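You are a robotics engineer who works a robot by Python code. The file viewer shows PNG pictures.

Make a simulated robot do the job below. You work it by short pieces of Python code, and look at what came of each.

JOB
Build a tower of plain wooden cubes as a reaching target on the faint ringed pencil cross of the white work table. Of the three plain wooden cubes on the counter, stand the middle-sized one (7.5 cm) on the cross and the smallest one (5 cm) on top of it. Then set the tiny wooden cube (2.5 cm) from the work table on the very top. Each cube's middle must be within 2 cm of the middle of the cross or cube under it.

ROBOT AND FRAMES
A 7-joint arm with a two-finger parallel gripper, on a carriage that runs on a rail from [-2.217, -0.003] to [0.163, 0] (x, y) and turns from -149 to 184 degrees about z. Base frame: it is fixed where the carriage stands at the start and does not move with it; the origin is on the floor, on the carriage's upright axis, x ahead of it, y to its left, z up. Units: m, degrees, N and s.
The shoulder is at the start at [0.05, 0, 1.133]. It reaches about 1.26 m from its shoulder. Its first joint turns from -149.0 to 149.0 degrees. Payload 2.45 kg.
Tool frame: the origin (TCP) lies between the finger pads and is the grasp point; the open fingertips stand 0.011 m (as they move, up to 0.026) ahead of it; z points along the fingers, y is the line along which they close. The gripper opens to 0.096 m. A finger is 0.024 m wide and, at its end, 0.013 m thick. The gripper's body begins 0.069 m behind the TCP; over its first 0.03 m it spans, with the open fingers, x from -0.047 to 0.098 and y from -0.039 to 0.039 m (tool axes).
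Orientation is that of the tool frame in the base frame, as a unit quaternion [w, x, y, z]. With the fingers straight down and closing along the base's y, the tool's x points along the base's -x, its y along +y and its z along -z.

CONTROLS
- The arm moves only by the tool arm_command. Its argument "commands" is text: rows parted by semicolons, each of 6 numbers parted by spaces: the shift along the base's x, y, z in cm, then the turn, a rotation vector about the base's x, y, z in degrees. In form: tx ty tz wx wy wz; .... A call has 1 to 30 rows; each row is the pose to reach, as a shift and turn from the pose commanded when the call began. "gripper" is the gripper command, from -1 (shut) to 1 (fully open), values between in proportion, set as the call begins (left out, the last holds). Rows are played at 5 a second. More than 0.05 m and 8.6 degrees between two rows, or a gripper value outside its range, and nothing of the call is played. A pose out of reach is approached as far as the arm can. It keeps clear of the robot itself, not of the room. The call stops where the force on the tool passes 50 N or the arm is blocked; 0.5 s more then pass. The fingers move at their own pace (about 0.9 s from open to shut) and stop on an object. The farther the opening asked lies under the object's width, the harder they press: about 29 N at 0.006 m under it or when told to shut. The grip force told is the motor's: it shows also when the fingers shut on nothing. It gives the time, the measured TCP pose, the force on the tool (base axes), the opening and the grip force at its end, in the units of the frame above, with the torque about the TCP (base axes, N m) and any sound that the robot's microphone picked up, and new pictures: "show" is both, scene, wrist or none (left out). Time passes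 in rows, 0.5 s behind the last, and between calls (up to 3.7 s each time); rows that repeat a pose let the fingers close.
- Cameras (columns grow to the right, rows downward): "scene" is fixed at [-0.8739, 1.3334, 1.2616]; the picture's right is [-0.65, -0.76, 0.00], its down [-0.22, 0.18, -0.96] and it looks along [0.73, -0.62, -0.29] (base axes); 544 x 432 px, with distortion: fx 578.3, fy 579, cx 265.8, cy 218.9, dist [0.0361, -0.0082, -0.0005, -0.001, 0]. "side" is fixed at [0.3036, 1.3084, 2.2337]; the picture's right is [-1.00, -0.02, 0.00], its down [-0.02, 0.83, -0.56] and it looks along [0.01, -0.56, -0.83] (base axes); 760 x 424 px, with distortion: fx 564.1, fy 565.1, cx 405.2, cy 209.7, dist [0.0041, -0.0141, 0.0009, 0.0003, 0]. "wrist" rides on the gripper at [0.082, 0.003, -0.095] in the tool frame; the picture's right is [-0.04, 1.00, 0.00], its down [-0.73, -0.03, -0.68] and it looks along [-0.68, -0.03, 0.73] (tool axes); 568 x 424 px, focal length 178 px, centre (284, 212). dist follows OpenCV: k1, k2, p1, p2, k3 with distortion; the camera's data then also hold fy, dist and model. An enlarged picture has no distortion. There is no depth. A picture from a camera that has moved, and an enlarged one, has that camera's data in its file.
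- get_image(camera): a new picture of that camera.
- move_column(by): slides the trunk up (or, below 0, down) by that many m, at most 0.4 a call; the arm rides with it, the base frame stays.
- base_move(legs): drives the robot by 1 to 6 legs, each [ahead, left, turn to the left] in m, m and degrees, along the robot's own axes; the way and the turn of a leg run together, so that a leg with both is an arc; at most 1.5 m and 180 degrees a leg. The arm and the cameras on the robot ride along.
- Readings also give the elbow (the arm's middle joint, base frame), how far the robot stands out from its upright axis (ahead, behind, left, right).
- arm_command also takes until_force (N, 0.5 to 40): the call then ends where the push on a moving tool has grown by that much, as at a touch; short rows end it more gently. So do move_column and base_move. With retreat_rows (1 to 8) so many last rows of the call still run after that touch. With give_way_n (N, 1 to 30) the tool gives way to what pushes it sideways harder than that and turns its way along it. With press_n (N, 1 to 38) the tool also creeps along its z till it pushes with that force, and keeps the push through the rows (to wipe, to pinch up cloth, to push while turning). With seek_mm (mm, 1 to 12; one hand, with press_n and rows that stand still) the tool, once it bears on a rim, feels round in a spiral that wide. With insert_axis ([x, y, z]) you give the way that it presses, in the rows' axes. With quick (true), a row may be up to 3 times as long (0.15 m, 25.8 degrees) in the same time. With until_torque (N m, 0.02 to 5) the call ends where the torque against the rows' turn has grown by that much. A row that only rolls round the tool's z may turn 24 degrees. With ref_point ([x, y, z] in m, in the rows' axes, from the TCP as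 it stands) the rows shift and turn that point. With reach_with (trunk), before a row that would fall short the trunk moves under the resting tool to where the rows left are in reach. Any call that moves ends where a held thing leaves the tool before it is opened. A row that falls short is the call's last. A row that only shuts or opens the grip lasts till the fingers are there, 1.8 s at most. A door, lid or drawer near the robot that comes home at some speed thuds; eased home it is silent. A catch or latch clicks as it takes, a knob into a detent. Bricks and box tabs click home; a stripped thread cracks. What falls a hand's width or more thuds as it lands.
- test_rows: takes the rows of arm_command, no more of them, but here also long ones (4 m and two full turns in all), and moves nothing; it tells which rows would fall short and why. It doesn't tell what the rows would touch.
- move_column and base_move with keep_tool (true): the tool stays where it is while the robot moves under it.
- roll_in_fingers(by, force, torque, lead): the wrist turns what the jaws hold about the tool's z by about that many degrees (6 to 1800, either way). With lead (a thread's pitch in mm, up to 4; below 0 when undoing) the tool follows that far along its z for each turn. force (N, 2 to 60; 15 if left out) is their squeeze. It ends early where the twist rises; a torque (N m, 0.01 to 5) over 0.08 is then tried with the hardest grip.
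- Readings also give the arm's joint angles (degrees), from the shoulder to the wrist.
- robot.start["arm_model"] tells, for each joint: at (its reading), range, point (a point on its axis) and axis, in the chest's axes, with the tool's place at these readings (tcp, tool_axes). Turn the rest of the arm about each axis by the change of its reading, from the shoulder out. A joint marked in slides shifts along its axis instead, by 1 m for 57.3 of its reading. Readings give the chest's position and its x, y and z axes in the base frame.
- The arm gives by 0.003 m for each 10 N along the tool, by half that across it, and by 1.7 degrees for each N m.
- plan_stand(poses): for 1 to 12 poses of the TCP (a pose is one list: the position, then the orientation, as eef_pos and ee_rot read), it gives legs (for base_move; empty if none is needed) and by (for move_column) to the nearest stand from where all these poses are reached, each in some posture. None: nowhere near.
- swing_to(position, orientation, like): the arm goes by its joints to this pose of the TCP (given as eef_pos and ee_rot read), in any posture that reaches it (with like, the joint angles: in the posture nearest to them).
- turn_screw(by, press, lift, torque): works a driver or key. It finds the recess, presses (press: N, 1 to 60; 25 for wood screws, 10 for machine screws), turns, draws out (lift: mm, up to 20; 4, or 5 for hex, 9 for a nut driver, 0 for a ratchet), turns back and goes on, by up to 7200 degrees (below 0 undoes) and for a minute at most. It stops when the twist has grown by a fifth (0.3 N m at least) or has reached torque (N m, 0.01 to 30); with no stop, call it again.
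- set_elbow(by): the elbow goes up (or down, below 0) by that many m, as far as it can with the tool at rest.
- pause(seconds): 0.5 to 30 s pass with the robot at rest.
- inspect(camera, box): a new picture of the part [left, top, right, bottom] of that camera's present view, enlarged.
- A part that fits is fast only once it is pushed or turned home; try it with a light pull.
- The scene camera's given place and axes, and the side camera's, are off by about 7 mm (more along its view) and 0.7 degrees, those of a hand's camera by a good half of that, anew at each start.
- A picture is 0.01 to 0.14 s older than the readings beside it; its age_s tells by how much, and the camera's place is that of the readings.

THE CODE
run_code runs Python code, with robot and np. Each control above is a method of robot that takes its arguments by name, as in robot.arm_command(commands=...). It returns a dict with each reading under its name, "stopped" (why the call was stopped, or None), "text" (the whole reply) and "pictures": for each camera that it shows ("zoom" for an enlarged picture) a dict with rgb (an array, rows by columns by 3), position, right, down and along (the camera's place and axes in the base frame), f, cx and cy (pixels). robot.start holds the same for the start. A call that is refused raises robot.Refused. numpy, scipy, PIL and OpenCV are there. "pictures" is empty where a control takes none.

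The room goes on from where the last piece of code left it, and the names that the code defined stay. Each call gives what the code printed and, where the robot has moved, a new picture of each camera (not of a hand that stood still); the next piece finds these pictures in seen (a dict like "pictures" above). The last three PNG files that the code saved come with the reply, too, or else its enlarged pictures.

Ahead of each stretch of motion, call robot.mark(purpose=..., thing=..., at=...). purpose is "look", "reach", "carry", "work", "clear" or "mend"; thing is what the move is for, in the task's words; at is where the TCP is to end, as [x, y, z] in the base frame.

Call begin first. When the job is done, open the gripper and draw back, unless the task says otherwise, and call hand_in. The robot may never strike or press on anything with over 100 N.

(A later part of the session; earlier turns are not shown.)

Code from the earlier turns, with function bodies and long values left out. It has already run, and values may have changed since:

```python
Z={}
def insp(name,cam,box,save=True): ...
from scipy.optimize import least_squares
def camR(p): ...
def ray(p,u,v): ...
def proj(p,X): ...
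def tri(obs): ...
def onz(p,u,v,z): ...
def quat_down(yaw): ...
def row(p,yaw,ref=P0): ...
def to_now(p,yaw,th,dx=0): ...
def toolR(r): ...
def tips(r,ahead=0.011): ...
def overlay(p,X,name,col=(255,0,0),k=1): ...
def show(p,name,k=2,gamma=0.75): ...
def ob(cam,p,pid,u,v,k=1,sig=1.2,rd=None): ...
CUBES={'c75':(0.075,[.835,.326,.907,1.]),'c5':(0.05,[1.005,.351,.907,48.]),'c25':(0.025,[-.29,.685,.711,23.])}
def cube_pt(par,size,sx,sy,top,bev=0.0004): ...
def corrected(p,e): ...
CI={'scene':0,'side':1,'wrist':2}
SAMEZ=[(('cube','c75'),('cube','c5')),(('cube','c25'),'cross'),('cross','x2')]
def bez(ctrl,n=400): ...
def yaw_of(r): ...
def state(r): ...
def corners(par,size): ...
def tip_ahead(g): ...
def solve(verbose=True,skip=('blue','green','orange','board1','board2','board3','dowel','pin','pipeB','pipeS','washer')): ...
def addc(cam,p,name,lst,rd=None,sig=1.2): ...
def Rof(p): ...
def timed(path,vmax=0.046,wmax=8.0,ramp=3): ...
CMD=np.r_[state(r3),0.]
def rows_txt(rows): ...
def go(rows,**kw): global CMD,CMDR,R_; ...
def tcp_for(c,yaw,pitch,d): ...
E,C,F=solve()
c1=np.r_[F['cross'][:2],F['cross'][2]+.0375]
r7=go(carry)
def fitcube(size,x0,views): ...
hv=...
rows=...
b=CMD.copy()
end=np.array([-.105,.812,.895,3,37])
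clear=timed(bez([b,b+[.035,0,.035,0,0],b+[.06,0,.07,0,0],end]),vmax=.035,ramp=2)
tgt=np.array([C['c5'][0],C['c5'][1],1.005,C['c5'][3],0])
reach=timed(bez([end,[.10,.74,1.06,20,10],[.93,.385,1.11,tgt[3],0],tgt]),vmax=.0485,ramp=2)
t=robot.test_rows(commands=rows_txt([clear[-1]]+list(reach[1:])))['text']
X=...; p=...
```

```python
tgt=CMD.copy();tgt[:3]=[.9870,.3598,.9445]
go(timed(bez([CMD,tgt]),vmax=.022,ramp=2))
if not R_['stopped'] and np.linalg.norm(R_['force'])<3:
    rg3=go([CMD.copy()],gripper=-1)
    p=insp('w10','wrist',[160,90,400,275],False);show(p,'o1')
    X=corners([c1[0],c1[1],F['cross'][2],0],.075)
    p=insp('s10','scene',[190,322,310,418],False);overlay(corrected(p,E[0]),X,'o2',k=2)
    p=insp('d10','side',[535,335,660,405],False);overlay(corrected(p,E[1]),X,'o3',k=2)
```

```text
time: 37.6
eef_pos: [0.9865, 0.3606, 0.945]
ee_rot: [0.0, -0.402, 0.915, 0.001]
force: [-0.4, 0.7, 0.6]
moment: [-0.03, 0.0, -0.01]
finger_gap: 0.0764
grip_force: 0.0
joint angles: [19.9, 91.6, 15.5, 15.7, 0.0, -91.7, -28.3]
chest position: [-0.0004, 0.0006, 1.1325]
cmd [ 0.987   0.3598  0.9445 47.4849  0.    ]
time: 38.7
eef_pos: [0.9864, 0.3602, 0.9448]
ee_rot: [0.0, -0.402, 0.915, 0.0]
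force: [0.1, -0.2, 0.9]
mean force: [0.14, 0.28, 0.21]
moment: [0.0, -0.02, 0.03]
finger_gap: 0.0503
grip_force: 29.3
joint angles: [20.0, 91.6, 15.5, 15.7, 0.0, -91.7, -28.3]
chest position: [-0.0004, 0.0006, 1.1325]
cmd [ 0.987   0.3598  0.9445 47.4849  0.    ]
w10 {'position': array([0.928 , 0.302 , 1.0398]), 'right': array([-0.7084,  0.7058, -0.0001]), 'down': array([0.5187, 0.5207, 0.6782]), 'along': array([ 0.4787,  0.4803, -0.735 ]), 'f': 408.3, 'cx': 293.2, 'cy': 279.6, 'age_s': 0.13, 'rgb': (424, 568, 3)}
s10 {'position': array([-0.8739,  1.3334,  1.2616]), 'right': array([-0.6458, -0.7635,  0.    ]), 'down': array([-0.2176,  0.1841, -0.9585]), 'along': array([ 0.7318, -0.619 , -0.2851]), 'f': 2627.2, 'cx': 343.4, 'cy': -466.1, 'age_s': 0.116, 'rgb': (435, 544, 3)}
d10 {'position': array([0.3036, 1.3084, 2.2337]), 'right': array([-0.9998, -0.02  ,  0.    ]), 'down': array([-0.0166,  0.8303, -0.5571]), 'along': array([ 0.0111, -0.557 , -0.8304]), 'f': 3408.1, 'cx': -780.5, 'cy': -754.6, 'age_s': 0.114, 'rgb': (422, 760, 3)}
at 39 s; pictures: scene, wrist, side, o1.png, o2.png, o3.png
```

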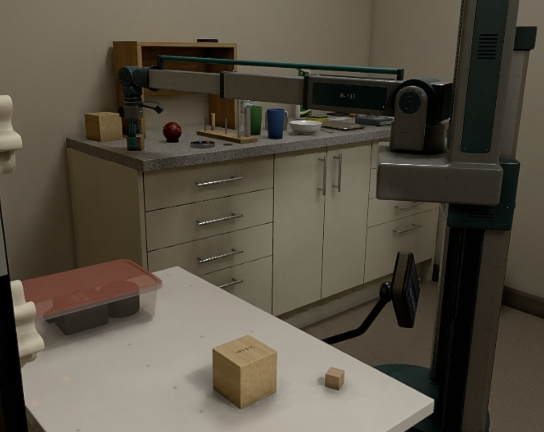

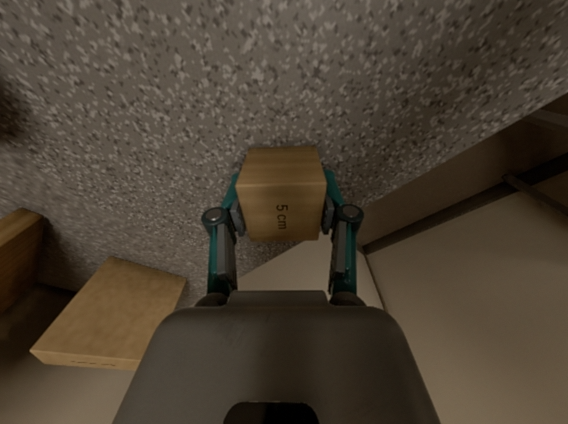

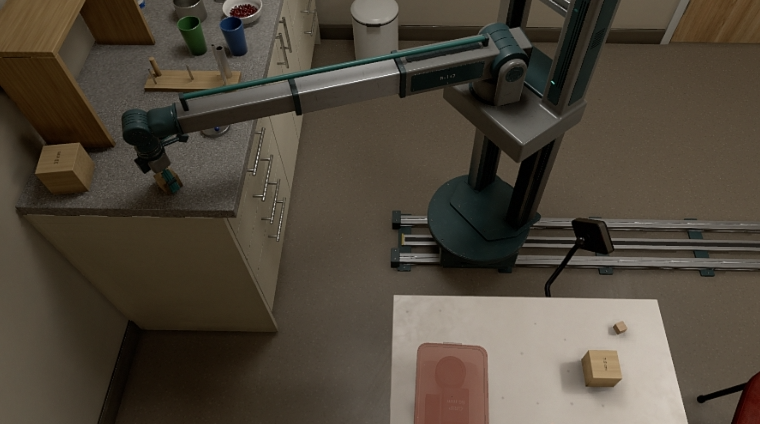

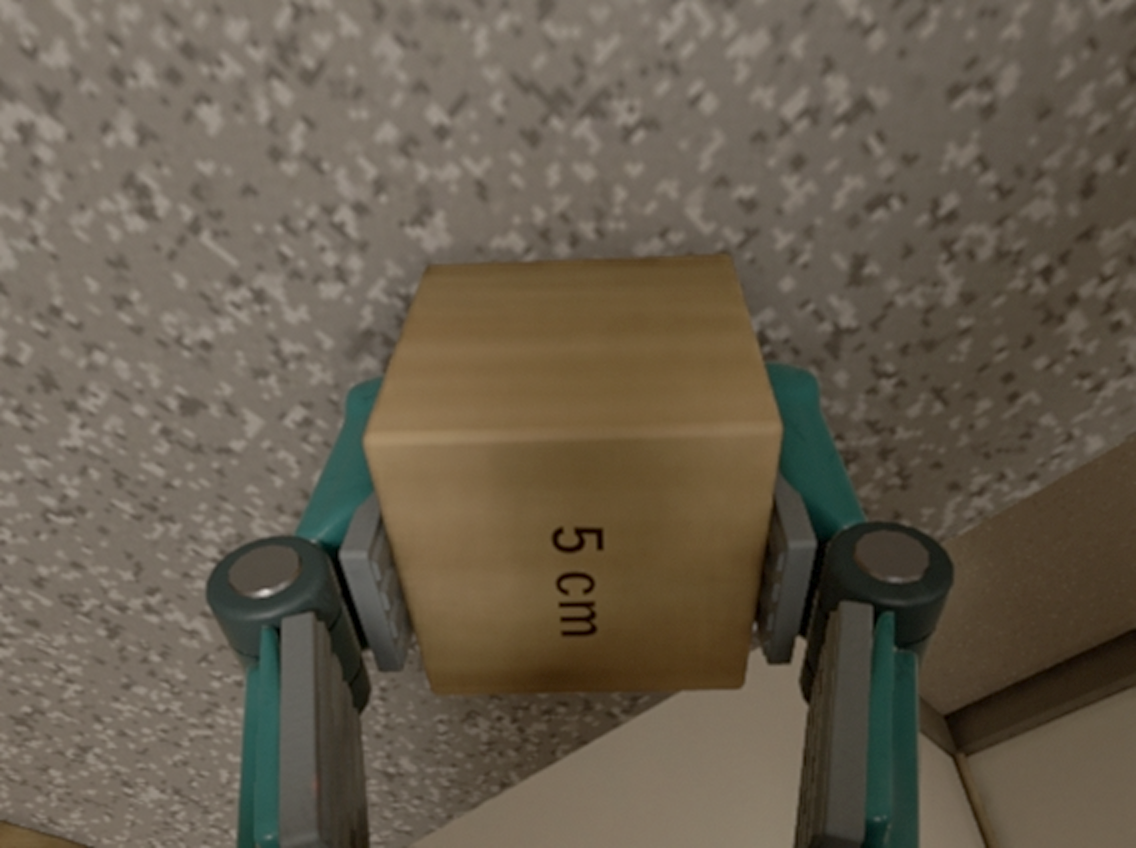

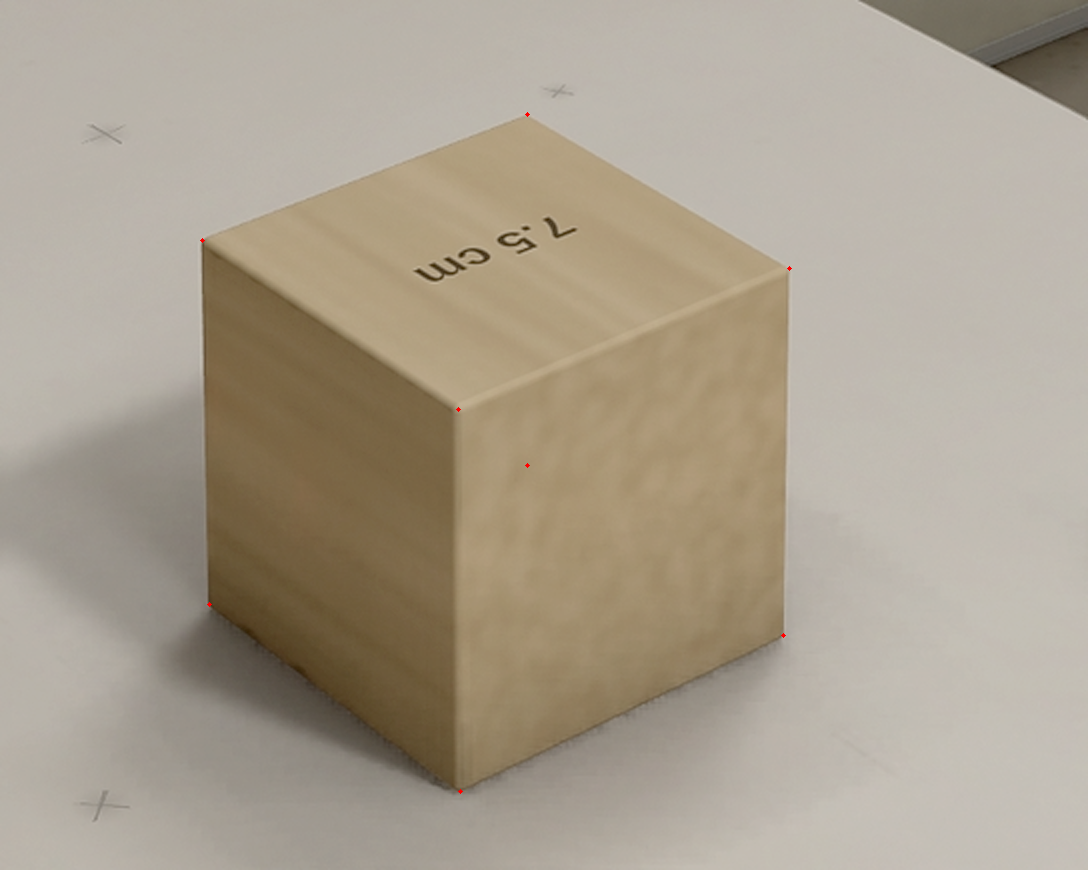

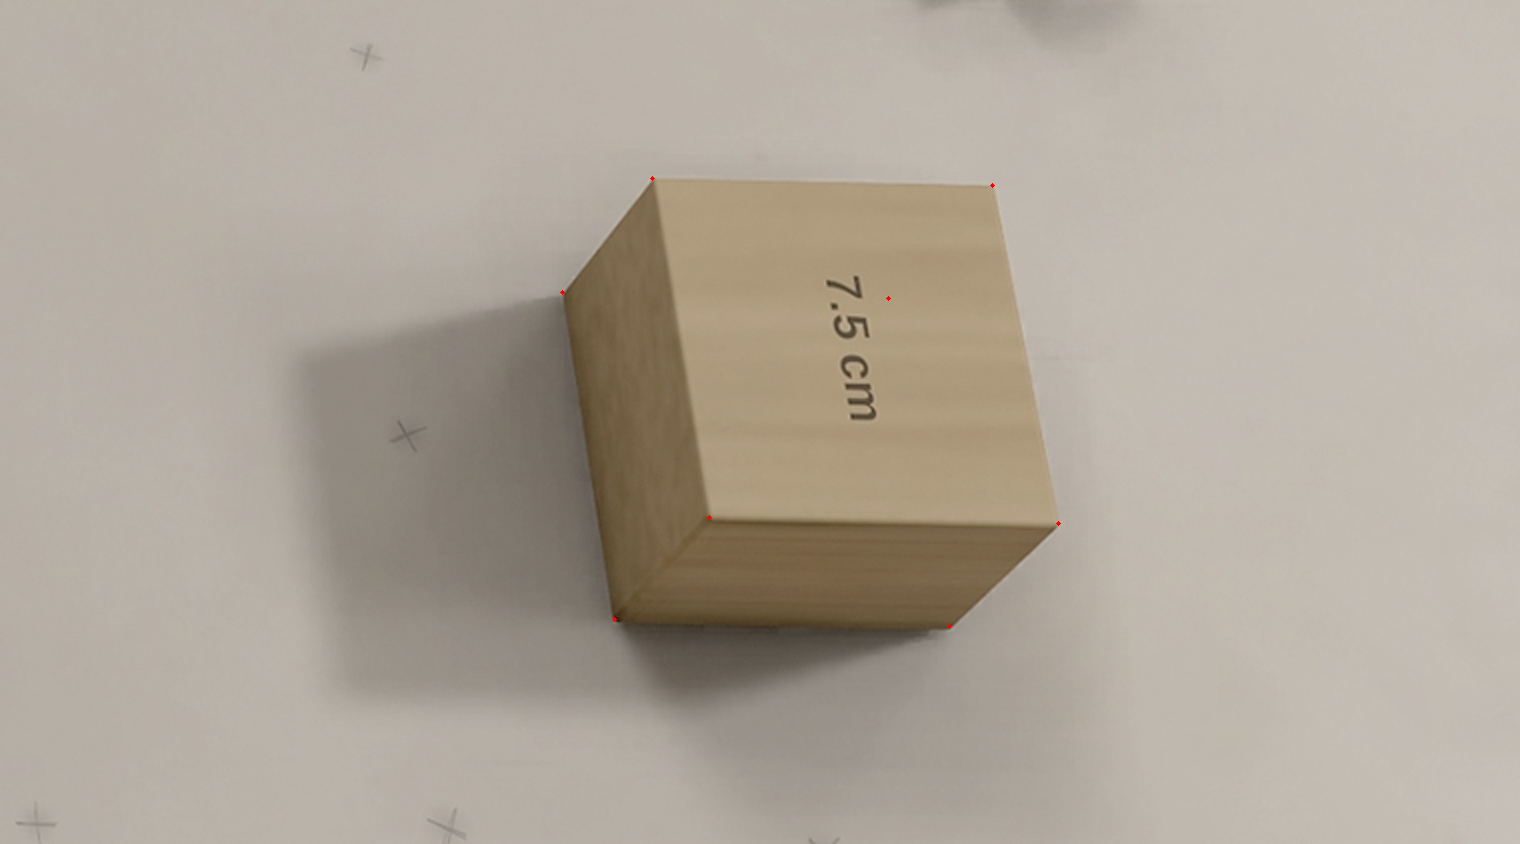

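```python
b=CMD.copy();up=np.array([.955,.373,.995,48.5,0])
lift=timed(bez([b,b+[0,0,.042,0,0],up]),vmax=.025,ramp=2)
tgt=np.array([c1[0],c1[1],.8305+.014,90,0])
trav=timed(bez([up,[.50,.56,1.0,65,0],[-.20,.812,.96,90,0],tgt]),vmax=.0475,ramp=3)
print(len(trav));print(trav.round(3))
t=robot.test_rows(commands=rows_txt(trav[:30]))['text'];print(t)
if 'every row' in t and len(trav)<=30:
    robot.mark(purpose='carry',thing='smallest wooden cube on the counter (5 cm)',at=[float(c1[0]),float(c1[1]),.8305])
    go(lift)
    if not R_['stopped'] and R_['finger_gap']>.047:
        r11=go(trav)
        X=corners([c1[0],c1[1],F['cross'][2]+.075+.014,0],.05)
        p=insp('w11','wrist',[160,90,400,275],False);show(p,'o1')
        p=insp('s11','scene',[190,285,310,381],False);overlay(corrected(p,E[0]),X,'o2',k=2);print((proj(corrected(p,E[0]),X)*2+.5).round(0).tolist())
        p=insp('d11','side',[545,325,670,395],False);overlay(corrected(p,E[1]),X,'o3',k=2);print((proj(corrected(p,E[1]),X)*2+.5).round(0).tolist())
```

```text
31
[[ 0.947  0.376  0.995 48.795  0.   ]
 [ 0.927  0.384  0.995 49.511  0.   ]
 [ 0.896  0.397  0.995 50.648  0.   ]
 [ 0.853  0.415  0.995 52.207  0.   ]
 [ 0.809  0.432  0.995 53.765  0.   ]
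 [ 0.766  0.449  0.995 55.324  0.   ]
 [ 0.723  0.466  0.994 56.882  0.   ]
 [ 0.68   0.483  0.993 58.439  0.   ]
 [ 0.637  0.5    0.992 59.996  0.   ]
 [ 0.593  0.516  0.99  61.552  0.   ]
 [ 0.55   0.533  0.989 63.107  0.   ]
 [ 0.507  0.55   0.987 64.66   0.   ]
 [ 0.463  0.566  0.984 66.212  0.   ]
 [ 0.42   0.583  0.982 67.763  0.   ]
 [ 0.376  0.599  0.979 69.312  0.   ]
 [ 0.333  0.616  0.976 70.858  0.   ]
 [ 0.29   0.632  0.973 72.402  0.   ]
 [ 0.246  0.648  0.969 73.943  0.   ]
 [ 0.203  0.664  0.965 75.481  0.   ]
 [ 0.16   0.681  0.96  77.014  0.   ]
 [ 0.116  0.697  0.955 78.542  0.   ]
 [ 0.073  0.713  0.949 80.064  0.   ]
 [ 0.03   0.729  0.943 81.578  0.   ]
 [-0.013  0.745  0.935 83.08   0.   ]
 [-0.056  0.76   0.926 84.568  0.   ]
 [-0.098  0.776  0.916 86.033  0.   ]
 [-0.14   0.792  0.903 87.459  0.   ]
 [-0.18   0.807  0.886 88.805  0.   ]
 [-0.207  0.817  0.868 89.639  0.   ]
 [-0.219  0.821  0.852 89.966  0.   ]
 [-0.221  0.822  0.844 90.     0.   ]]
every row is in reach
at 39 s; pictures: scene, wrist, side
```

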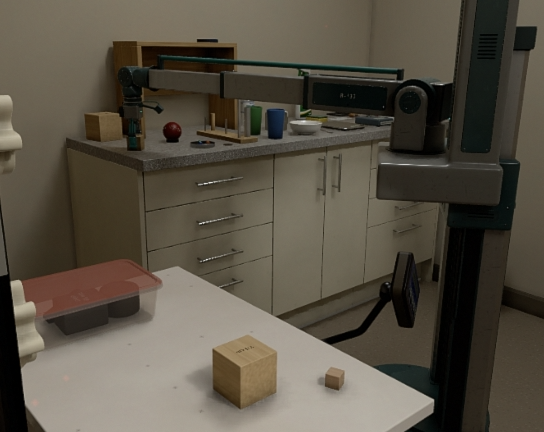

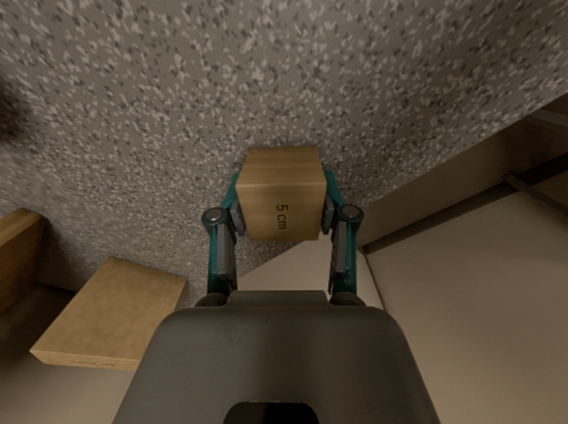

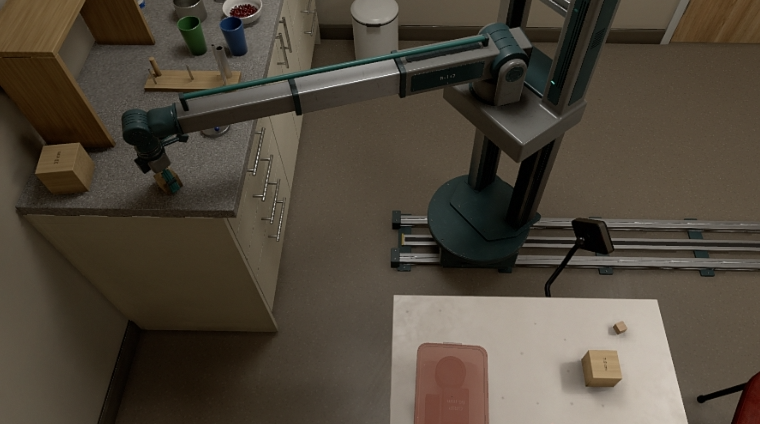

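```python
b=CMD.copy();up=np.array([.86,.408,1.0,51.5,0])
lift=timed(bez([b,b+[0,0,.05,0,0],b+[-.02,.008,.056,.5,0],up]),vmax=.035,ramp=2)
trav=timed(bez([up,[.45,.575,.99,66,0],[-.205,.814,.96,90,0],tgt]),vmax=.0455,ramp=3)
print(len(trav));assert len(trav)<=30
robot.mark(purpose='carry',thing='smallest wooden cube on the counter (5 cm)',at=[float(c1[0]),float(c1[1]),.8305])
go(lift)
if not R_['stopped'] and R_['finger_gap']>.047:
    r11=go(trav)
    X=corners([c1[0],c1[1],F['cross'][2]+.075+.014,0],.05)
    p=insp('w11','wrist',[160,90,400,275],False);show(p,'o1')
    p=insp('s11','scene',[190,285,310,381],False);overlay(corrected(p,E[0]),X,'o2',k=2);print((proj(corrected(p,E[0]),X)*2+.5).round(0).tolist())
    p=insp('d11','side',[545,325,670,395],False);overlay(corrected(p,E[1]),X,'o3',k=2);print((proj(corrected(p,E[1]),X)*2+.5).round(0).tolist())
```

```text
30
time: 40.9
eef_pos: [0.8583, 0.4076, 1.0006]
ee_rot: [0.0, -0.433, 0.901, 0.002]
force: [-0.3, 0.0, -1.1]
moment: [-0.03, -0.01, 0.01]
finger_gap: 0.0503
grip_force: 29.2
joint angles: [14.5, 95.3, 12.7, 12.9, 0.2, -95.3, -26.8]
chest position: [-0.0004, 0.0006, 1.1325]
cmd [ 0.86   0.408  1.    51.5    0.   ]
time: 47.5
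eef_pos: [-0.2224, 0.822, 0.8443]
ee_rot: [0.001, 0.709, -0.706, -0.003]
force: [0.4, -0.4, 0.3]
moment: [-0.01, -0.03, 0.02]
finger_gap: 0.0503
grip_force: 28.6
joint angles: [-69.1, 85.1, 10.7, 10.8, 0.2, -84.8, 17.9]
chest position: [-0.0004, 0.0007, 1.1325]
cmd [-0.221   0.8222  0.8445 90.      0.    ]
w11 {'position': array([-0.2255,  0.7386,  0.9393]), 'right': array([-0.9993,  0.0364,  0.0054]), 'down': array([0.0303, 0.7318, 0.6809]), 'along': array([ 0.0209,  0.6806, -0.7324]), 'f': 408.3, 'cx': 293.2, 'cy': 279.6, 'age_s': 0.103, 'rgb': (424, 568, 3)}
s11 {'position': array([-0.8739,  1.3334,  1.2616]), 'right': array([-0.6458, -0.7635,  0.    ]), 'down': array([-0.2176,  0.1841, -0.9585]), 'along': array([ 0.7318, -0.619 , -0.2851]), 'f': 2623.6, 'cx': 343.3, 'cy': -298.5, 'age_s': 0.123, 'rgb': (435, 544, 3)}
[[692.0, 268.0], [470.0, 349.0], [296.0, 250.0], [516.0, 175.0], [690.0, 522.0], [471.0, 611.0], [300.0, 503.0], [516.0, 421.0]]
d11 {'position': array([0.3036, 1.3084, 2.2337]), 'right': array([-0.9998, -0.02  ,  0.    ]), 'down': array([-0.0166,  0.8303, -0.5571]), 'along': array([ 0.0111, -0.557 , -0.8304]), 'f': 3403.9, 'cx': -839.4, 'cy': -693.1, 'age_s': 0.121, 'rgb': (422, 760, 3)}
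[[920.0, 256.0], [966.0, 487.0], [727.0, 482.0], [685.0, 252.0], [846.0, 337.0], [889.0, 562.0], [657.0, 558.0], [618.0, 332.0]]
at 48 s; pictures: scene, wrist, side, o1.png, o2.png, o3.png
```

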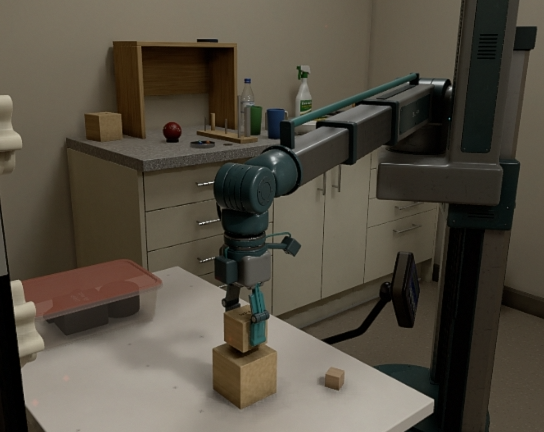

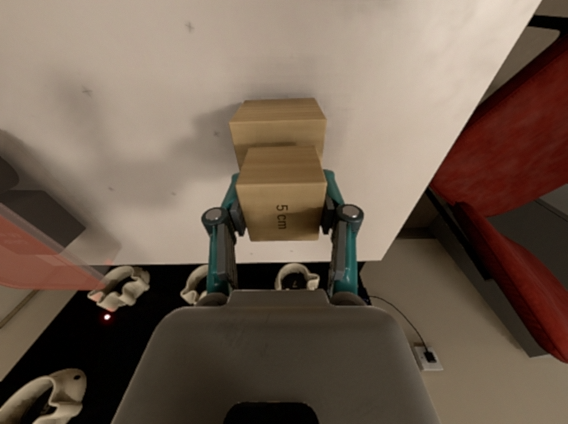

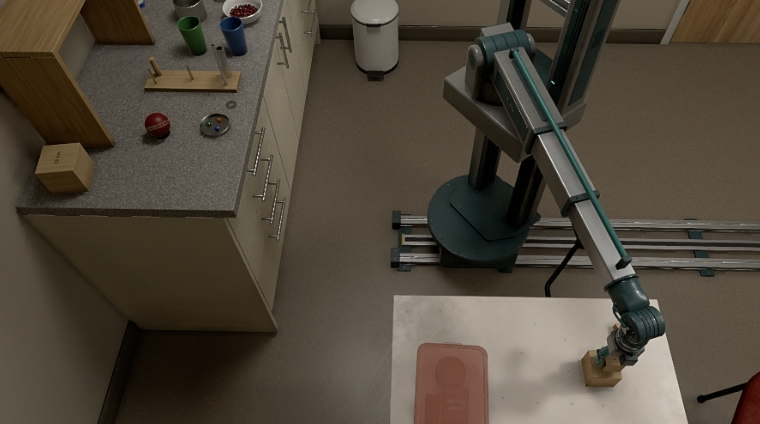

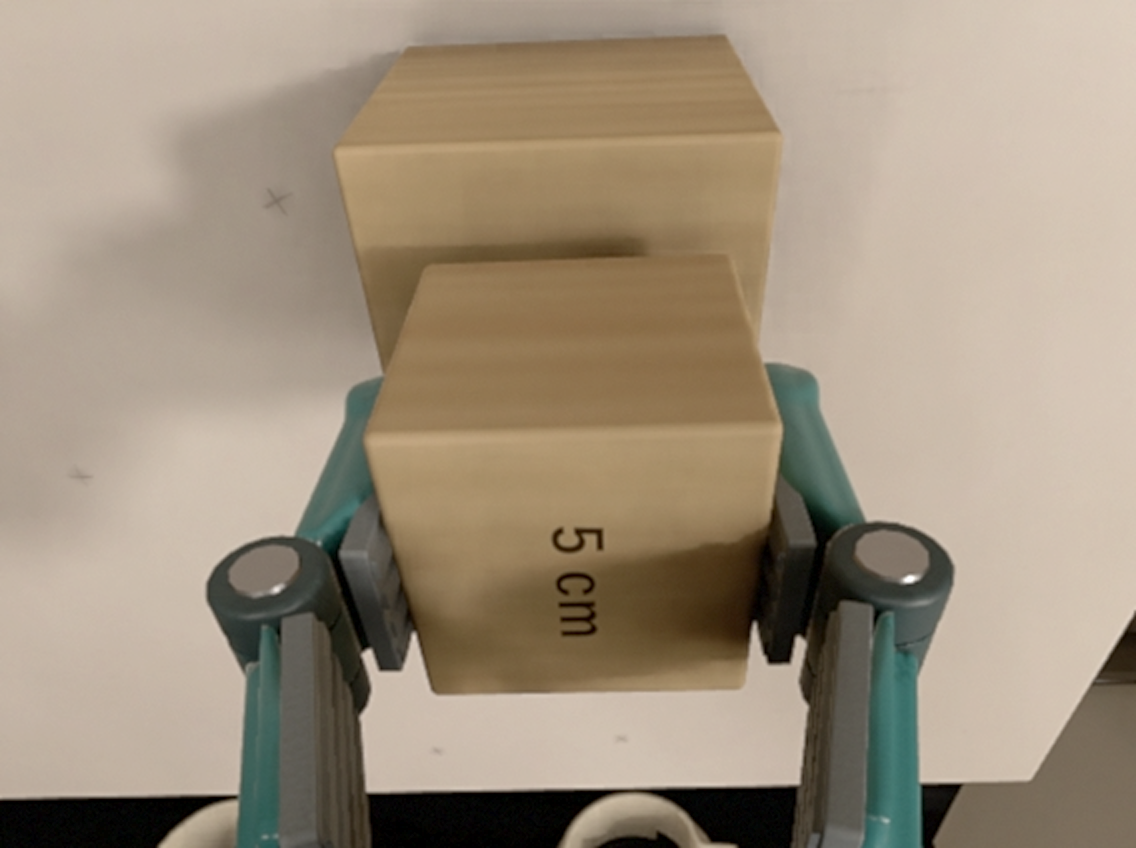

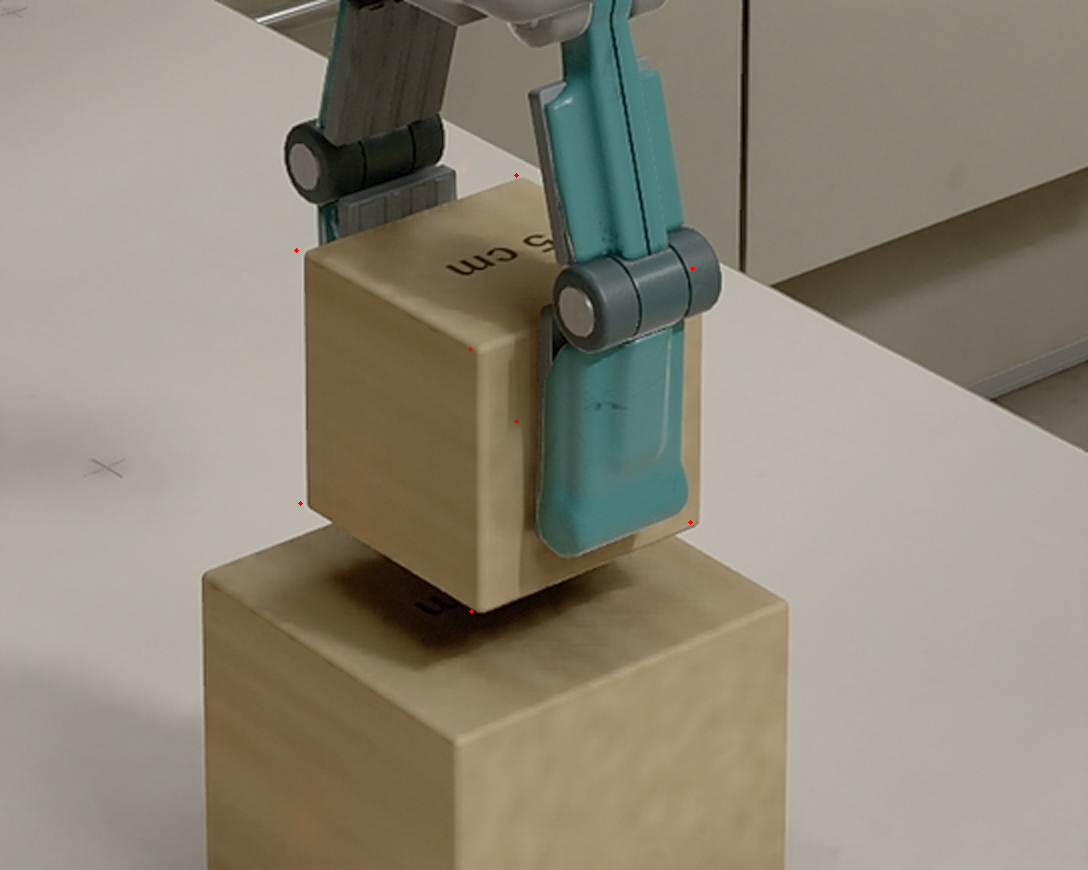

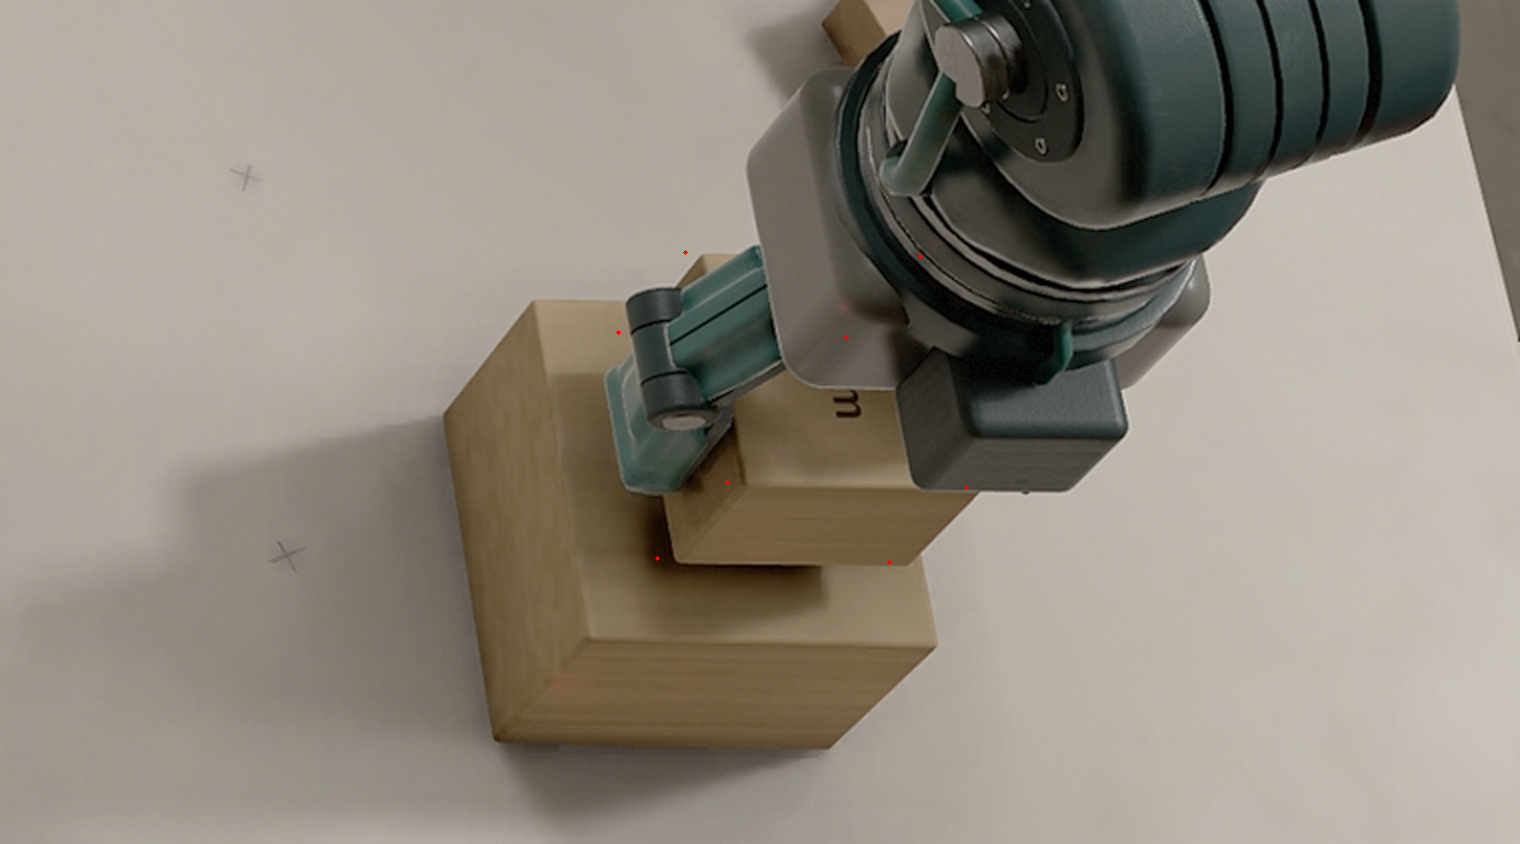

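```python
hv=fitcube(.05,[-.221,.822,.81,0],[('scene',Z['s11'],[(1,1,1,305,253),(-1,1,1,481,351),(1,-1,1,522,178),(-1,-1,0,699,525),(-1,1,0,481,613),(1,1,0,309,505)]),
 ('side',Z['d11'],[(1,-1,1,703,254),(1,1,1,745,484),(-1,1,0,908,565),(1,1,0,676,561)])])
off=hv[:3]-(F['cross']+[0,0,.075]);print('offset',off.round(4))
assert np.abs(off[:2]).max()<.008 and .010<off[2]<.019
b=CMD.copy();h=off[2]
rows=[b+[-off[0]*f,-off[1]*f,-z,0,0] for f,z in((.4,.004),(.8,.008),(1,h-.003),(1,h-.001),(1,h+.0005),(1,h+.0017),(1,h+.0028),(1,h+.004),(1,h+.005))]
r12=go(rows,until_force=2.5)
X=corners([c1[0],c1[1],F['cross'][2]+.075,0],.05)
p=insp('s12','scene',[190,285,310,381],False);overlay(corrected(p,E[0]),X,'o2',k=2)
```

```text
[-0.2244  0.8229  0.8116  0.2976] rms px 0.49
offset [-0.0034  0.0007  0.0151]
time: 49.3
eef_pos: [-0.2184, 0.8213, 0.8295]
ee_rot: [0.0, 0.709, -0.706, -0.002]
force: [0.2, 0.7, 0.0]
moment: [-0.03, 0.01, 0.03]
finger_gap: 0.0503
grip_force: 28.7
joint angles: [-68.9, 84.1, 10.6, 10.8, 0.1, -83.8, 17.8]
chest position: [-0.0004, 0.0006, 1.1324]
stopped in row 7: the force on the tool changed by as much as was asked; the commanded pose now lies on the row's line, as far along as the tool got
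cmd [-0.2184  0.8213  0.8295 90.      0.    ]
s12 {'position': array([-0.8739,  1.3334,  1.2616]), 'right': array([-0.6458, -0.7635,  0.    ]), 'down': array([-0.2176,  0.1841, -0.9585]), 'along': array([ 0.7318, -0.619 , -0.2851]), 'f': 2623.6, 'cx': 343.3, 'cy': -298.5, 'age_s': 0.128, 'rgb': (435, 544, 3)}
at 49 s; pictures: scene, wrist, side, o2.png
```

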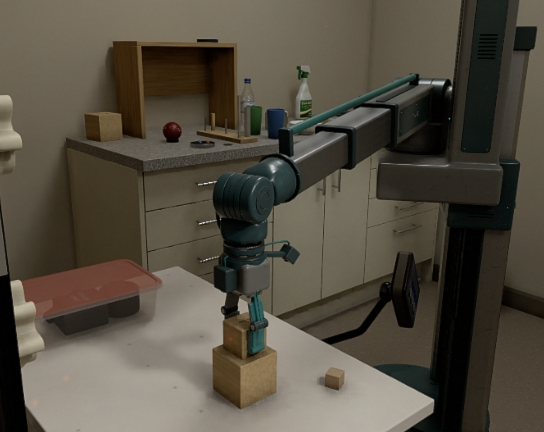

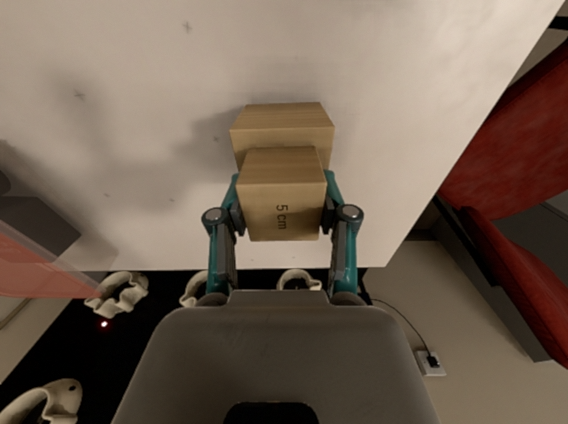

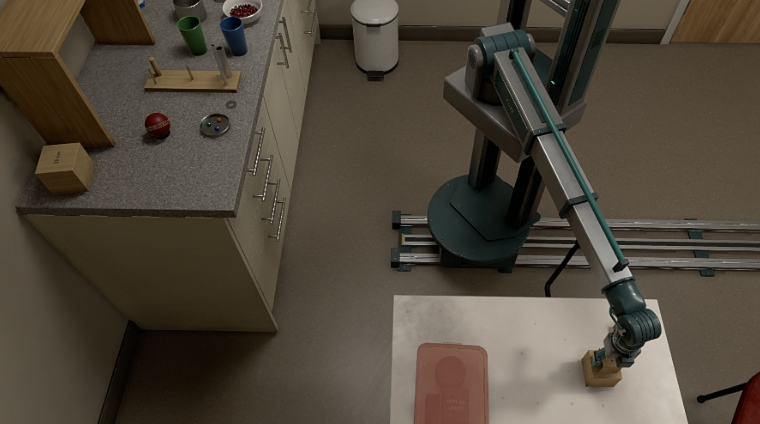

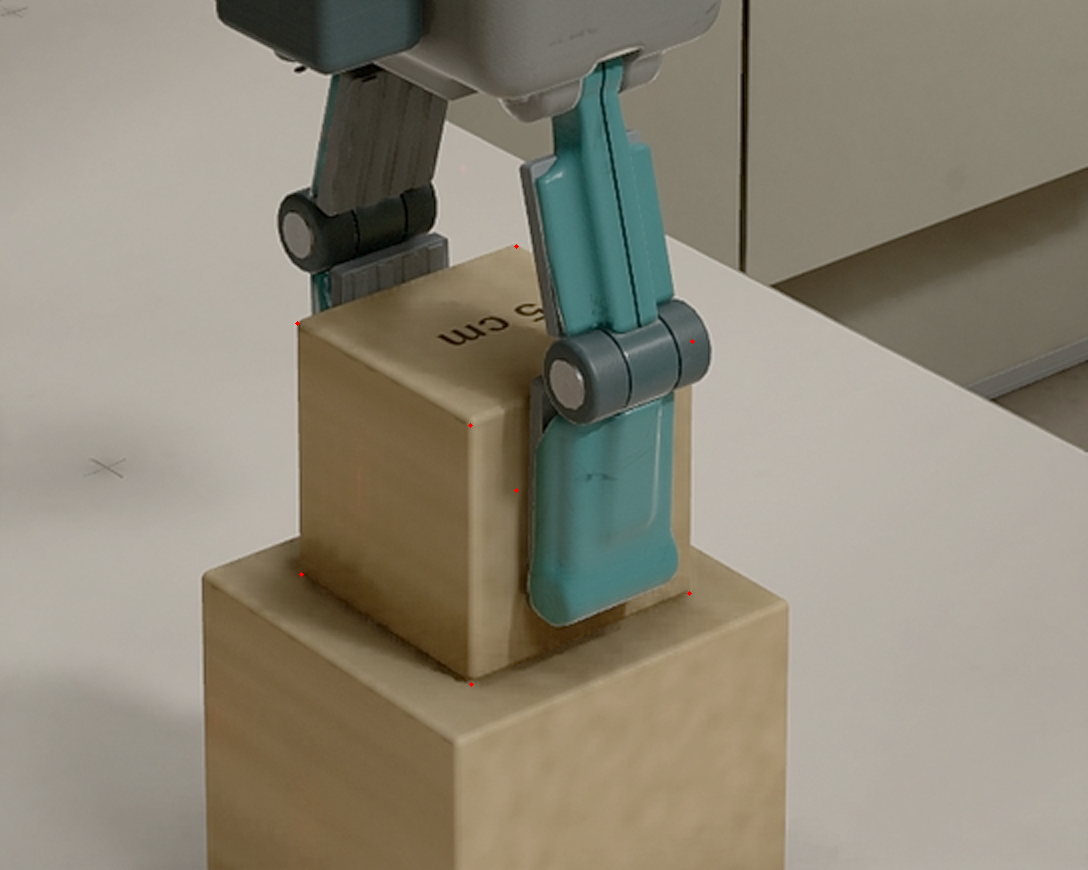

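```python
for c in C: CUBES[c]=(CUBES[c][0],list(C[c]))
addc('wrist',Z['w7t'],'c25',[(-1,-1,1,290,262),(-1,1,1,547,148),(1,1,1,649,400),(1,-1,1,391,515),(-1,1,0,731,322),(1,1,0,819,543),(1,-1,0,596,644)],r7,2)
CUBES['c75c']=(.075,[-.221,.822,.7215,0.]);SAMEZ.append((('cube','c75c'),'cross'))
addc('scene',Z['s10'],'c75c',[(-1,-1,1,790,268),(-1,1,1,457,408),(1,1,1,202,241),(1,-1,1,528,115),(-1,-1,0,784,635),(-1,1,0,459,792),(1,1,0,209,604)])
addc('side',Z['d10'],'c75c',[(-1,-1,1,993,185),(-1,1,1,1058,525),(1,1,1,709,518),(1,-1,1,654,179),(-1,1,0,949,629),(1,1,0,615,621),(1,-1,0,563,293)])
addc('wrist',Z['w11'],'c75c',[(1,-1,1,335,149),(-1,-1,1,781,132),(1,-1,0,406,47),(-1,-1,0,725,35)],r11)
E,C,F=solve()
b=CMD.copy();up=np.array([-.2195,.819,.892,90.5,0])
clear=timed(bez([b,b+[0,0,.045,0,0],up]),vmax=.025,ramp=2)
tgt=np.array([C['c25'][0],C['c25'][1],.795,90+C['c25'][3],0])
reach=timed(bez([up,[-.265,.752,.905,102,0],[tgt[0],tgt[1],.88,tgt[3],0],tgt]),vmax=.033,ramp=2)
print(reach.round(3))
t=robot.test_rows(commands=rows_txt(list(clear)+list(reach)+[tgt-[0,0,.045,0,0]]))['text'];print(t)
if 'every row' in t:
    robot.mark(purpose='clear',thing='smallest wooden cube on the counter (5 cm)',at=[float(v) for v in up[:3]])
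    o=robot.arm_command(commands='0 0 0 0 0 0',gripper=.5);print(o['finger_gap'],o['stopped'])
    assert o['finger_gap']>.065
    go(clear)
    if not R_['stopped']:
        robot.mark(purpose='reach',thing='tiny wooden cube (2.5 cm)',at=[float(tgt[0]),float(tgt[1]),.751])
        r13=go(reach,gripper=.04)
        X=corners(C['c25'],.025)
        p=insp('w13','wrist',[204,110,364,230],False);overlay(corrected(p,E[2]),X,'o1',k=2);print((proj(corrected(p,E[2]),X)*2+.5).round(0).tolist())
        p=insp('s13','scene',[275,305,395,401],False);overlay(corrected(p,E[0]),np.r_[X,tips(r13,.023)],'o2',k=2)
```

```text
cost 54.9 n 174 tip [ 0.0015 -0.0003]
scene [-2.9  3.4 -5.1] [-0.16 -0.26  0.41]
side [ 4.3  2.7 -2.7] [ 0.17 -0.34  0.06]
wrist [2.3 2.3 2.6] [0.17 0.31 0.31]
 pose err [ 1.  -1.   0.1] [-0.11 -0.27 -0.02]
 pose err [0.  0.1 0.2] [-0.13  0.04  0.07]
 pose err [ 0.5 -0.3 -0.2] [-0.04 -0.05  0.05]
 pose err [-0.9  0.2 -1. ] [0.01 0.11 0.01]
 pose err [-1.3 -0.2  0.1] [-0.04  0.07 -0.11]
 pose err [0.5 0.9 0.8] [0.06 0.01 0.  ]
c75 [0.8183 0.3348 0.9091 0.6014] +- [0.0007 0.0007 0.0011 0.1661]
c5 [ 0.9875  0.359   0.909  47.4772] +- [0.0009 0.0008 0.0011 0.3277]
c25 [-0.3032  0.6956  0.7194 21.9687] +- [0.0007 0.0006 0.001  0.3789]
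c75b [-0.084   0.8726  0.7194 -8.1041] +- [0.0006 0.0006 0.0009 0.146 ]
c75c [-0.2201  0.8216  0.7194 -0.123 ] +- [0.0006 0.0006 0.001  0.1557]
cross [-0.2199  0.8214  0.7195] +- [0.0007 0.0007 0.001 ]
x2 [-0.143   0.8178  0.7195] +- [0.0007 0.0006 0.001 ]
x3 [-0.0213  0.7707  0.7195] +- [0.0007 0.0007 0.001 ]
x4 [-0.1399  0.9043  0.7195] +- [0.0008 0.0007 0.001 ]
x5 [-0.221   0.908   0.7195] +- [0.0008 0.0008 0.001 ]
x6 [0.0407 0.8926 0.7195] +- [0.0008 0.0006 0.001 ]
[('scene', ('tip', 1, 1), array([-2.8, -0.7])), ('scene', ('tip', -1, -1), array([ 3.4, -0.3]))]
[[ -0.224   0.812   0.893  91.629   0.   ]
 [ -0.235   0.796   0.895  94.395   0.   ]
 [ -0.252   0.771   0.894  98.824   0.   ]
 [ -0.269   0.746   0.888 103.171   0.   ]
 [ -0.284   0.723   0.873 107.11    0.   ]
 [ -0.296   0.706   0.85  110.057   0.   ]
 [ -0.302   0.698   0.821 111.614   0.   ]
 [ -0.303   0.696   0.802 111.944   0.   ]
 [ -0.303   0.696   0.795 111.969   0.   ]]
every row is in reach
0.072 None
time: 51.7
eef_pos: [-0.2197, 0.8191, 0.8926]
ee_rot: [-0.001, 0.709, -0.705, 0.001]
force: [-0.3, -1.1, 0.3]
moment: [-0.01, -0.01, 0.03]
finger_gap: 0.072
grip_force: 0.0
joint angles: [-69.1, 88.3, 10.5, 10.7, -0.1, -88.3, 17.8]
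chest position: [-0.0004, 0.0006, 1.1325]
cmd [-0.2195  0.819   0.892  90.5     0.    ]
time: 54.0
eef_pos: [-0.3031, 0.6959, 0.7961]
ee_rot: [-0.001, 0.827, -0.562, 0.001]
force: [-0.6, 0.0, 0.4]
moment: [0.02, 0.0, 0.0]
finger_gap: 0.05
grip_force: 0.1
joint angles: [-78.2, 80.9, 8.4, 8.6, -0.1, -81.0, 5.6]
chest position: [-0.0004, 0.0006, 1.1325]
cmd [ -0.3032   0.6956   0.795  111.9687   0.    ]
w13 {'position': array([-0.2768,  0.6179,  0.8929]), 'right': array([-0.9434, -0.3316, -0.0021]), 'down': array([-0.245 ,  0.6929,  0.6782]), 'along': array([-0.2234,  0.6404, -0.735 ]), 'f': 629.4, 'cx': 284.0, 'cy': 360.4, 'age_s': 0.101, 'rgb': (424, 568, 3)}
[[648.0, 290.0], [649.0, 463.0], [470.0, 469.0], [451.0, 298.0], [642.0, 214.0], [643.0, 377.0], [481.0, 383.0], [465.0, 221.0]]
s13 {'position': array([-0.8739,  1.3334,  1.2616]), 'right': array([-0.6458, -0.7635,  0.    ]), 'down': array([-0.2176,  0.1841, -0.9585]), 'along': array([ 0.7318, -0.619 , -0.2851]), 'f': 2627.2, 'cx': -42.1, 'cy': -389.5, 'age_s': 0.121, 'rgb': (435, 544, 3)}
at 54 s; pictures: scene, wrist, side, o1.png, o2.png
```

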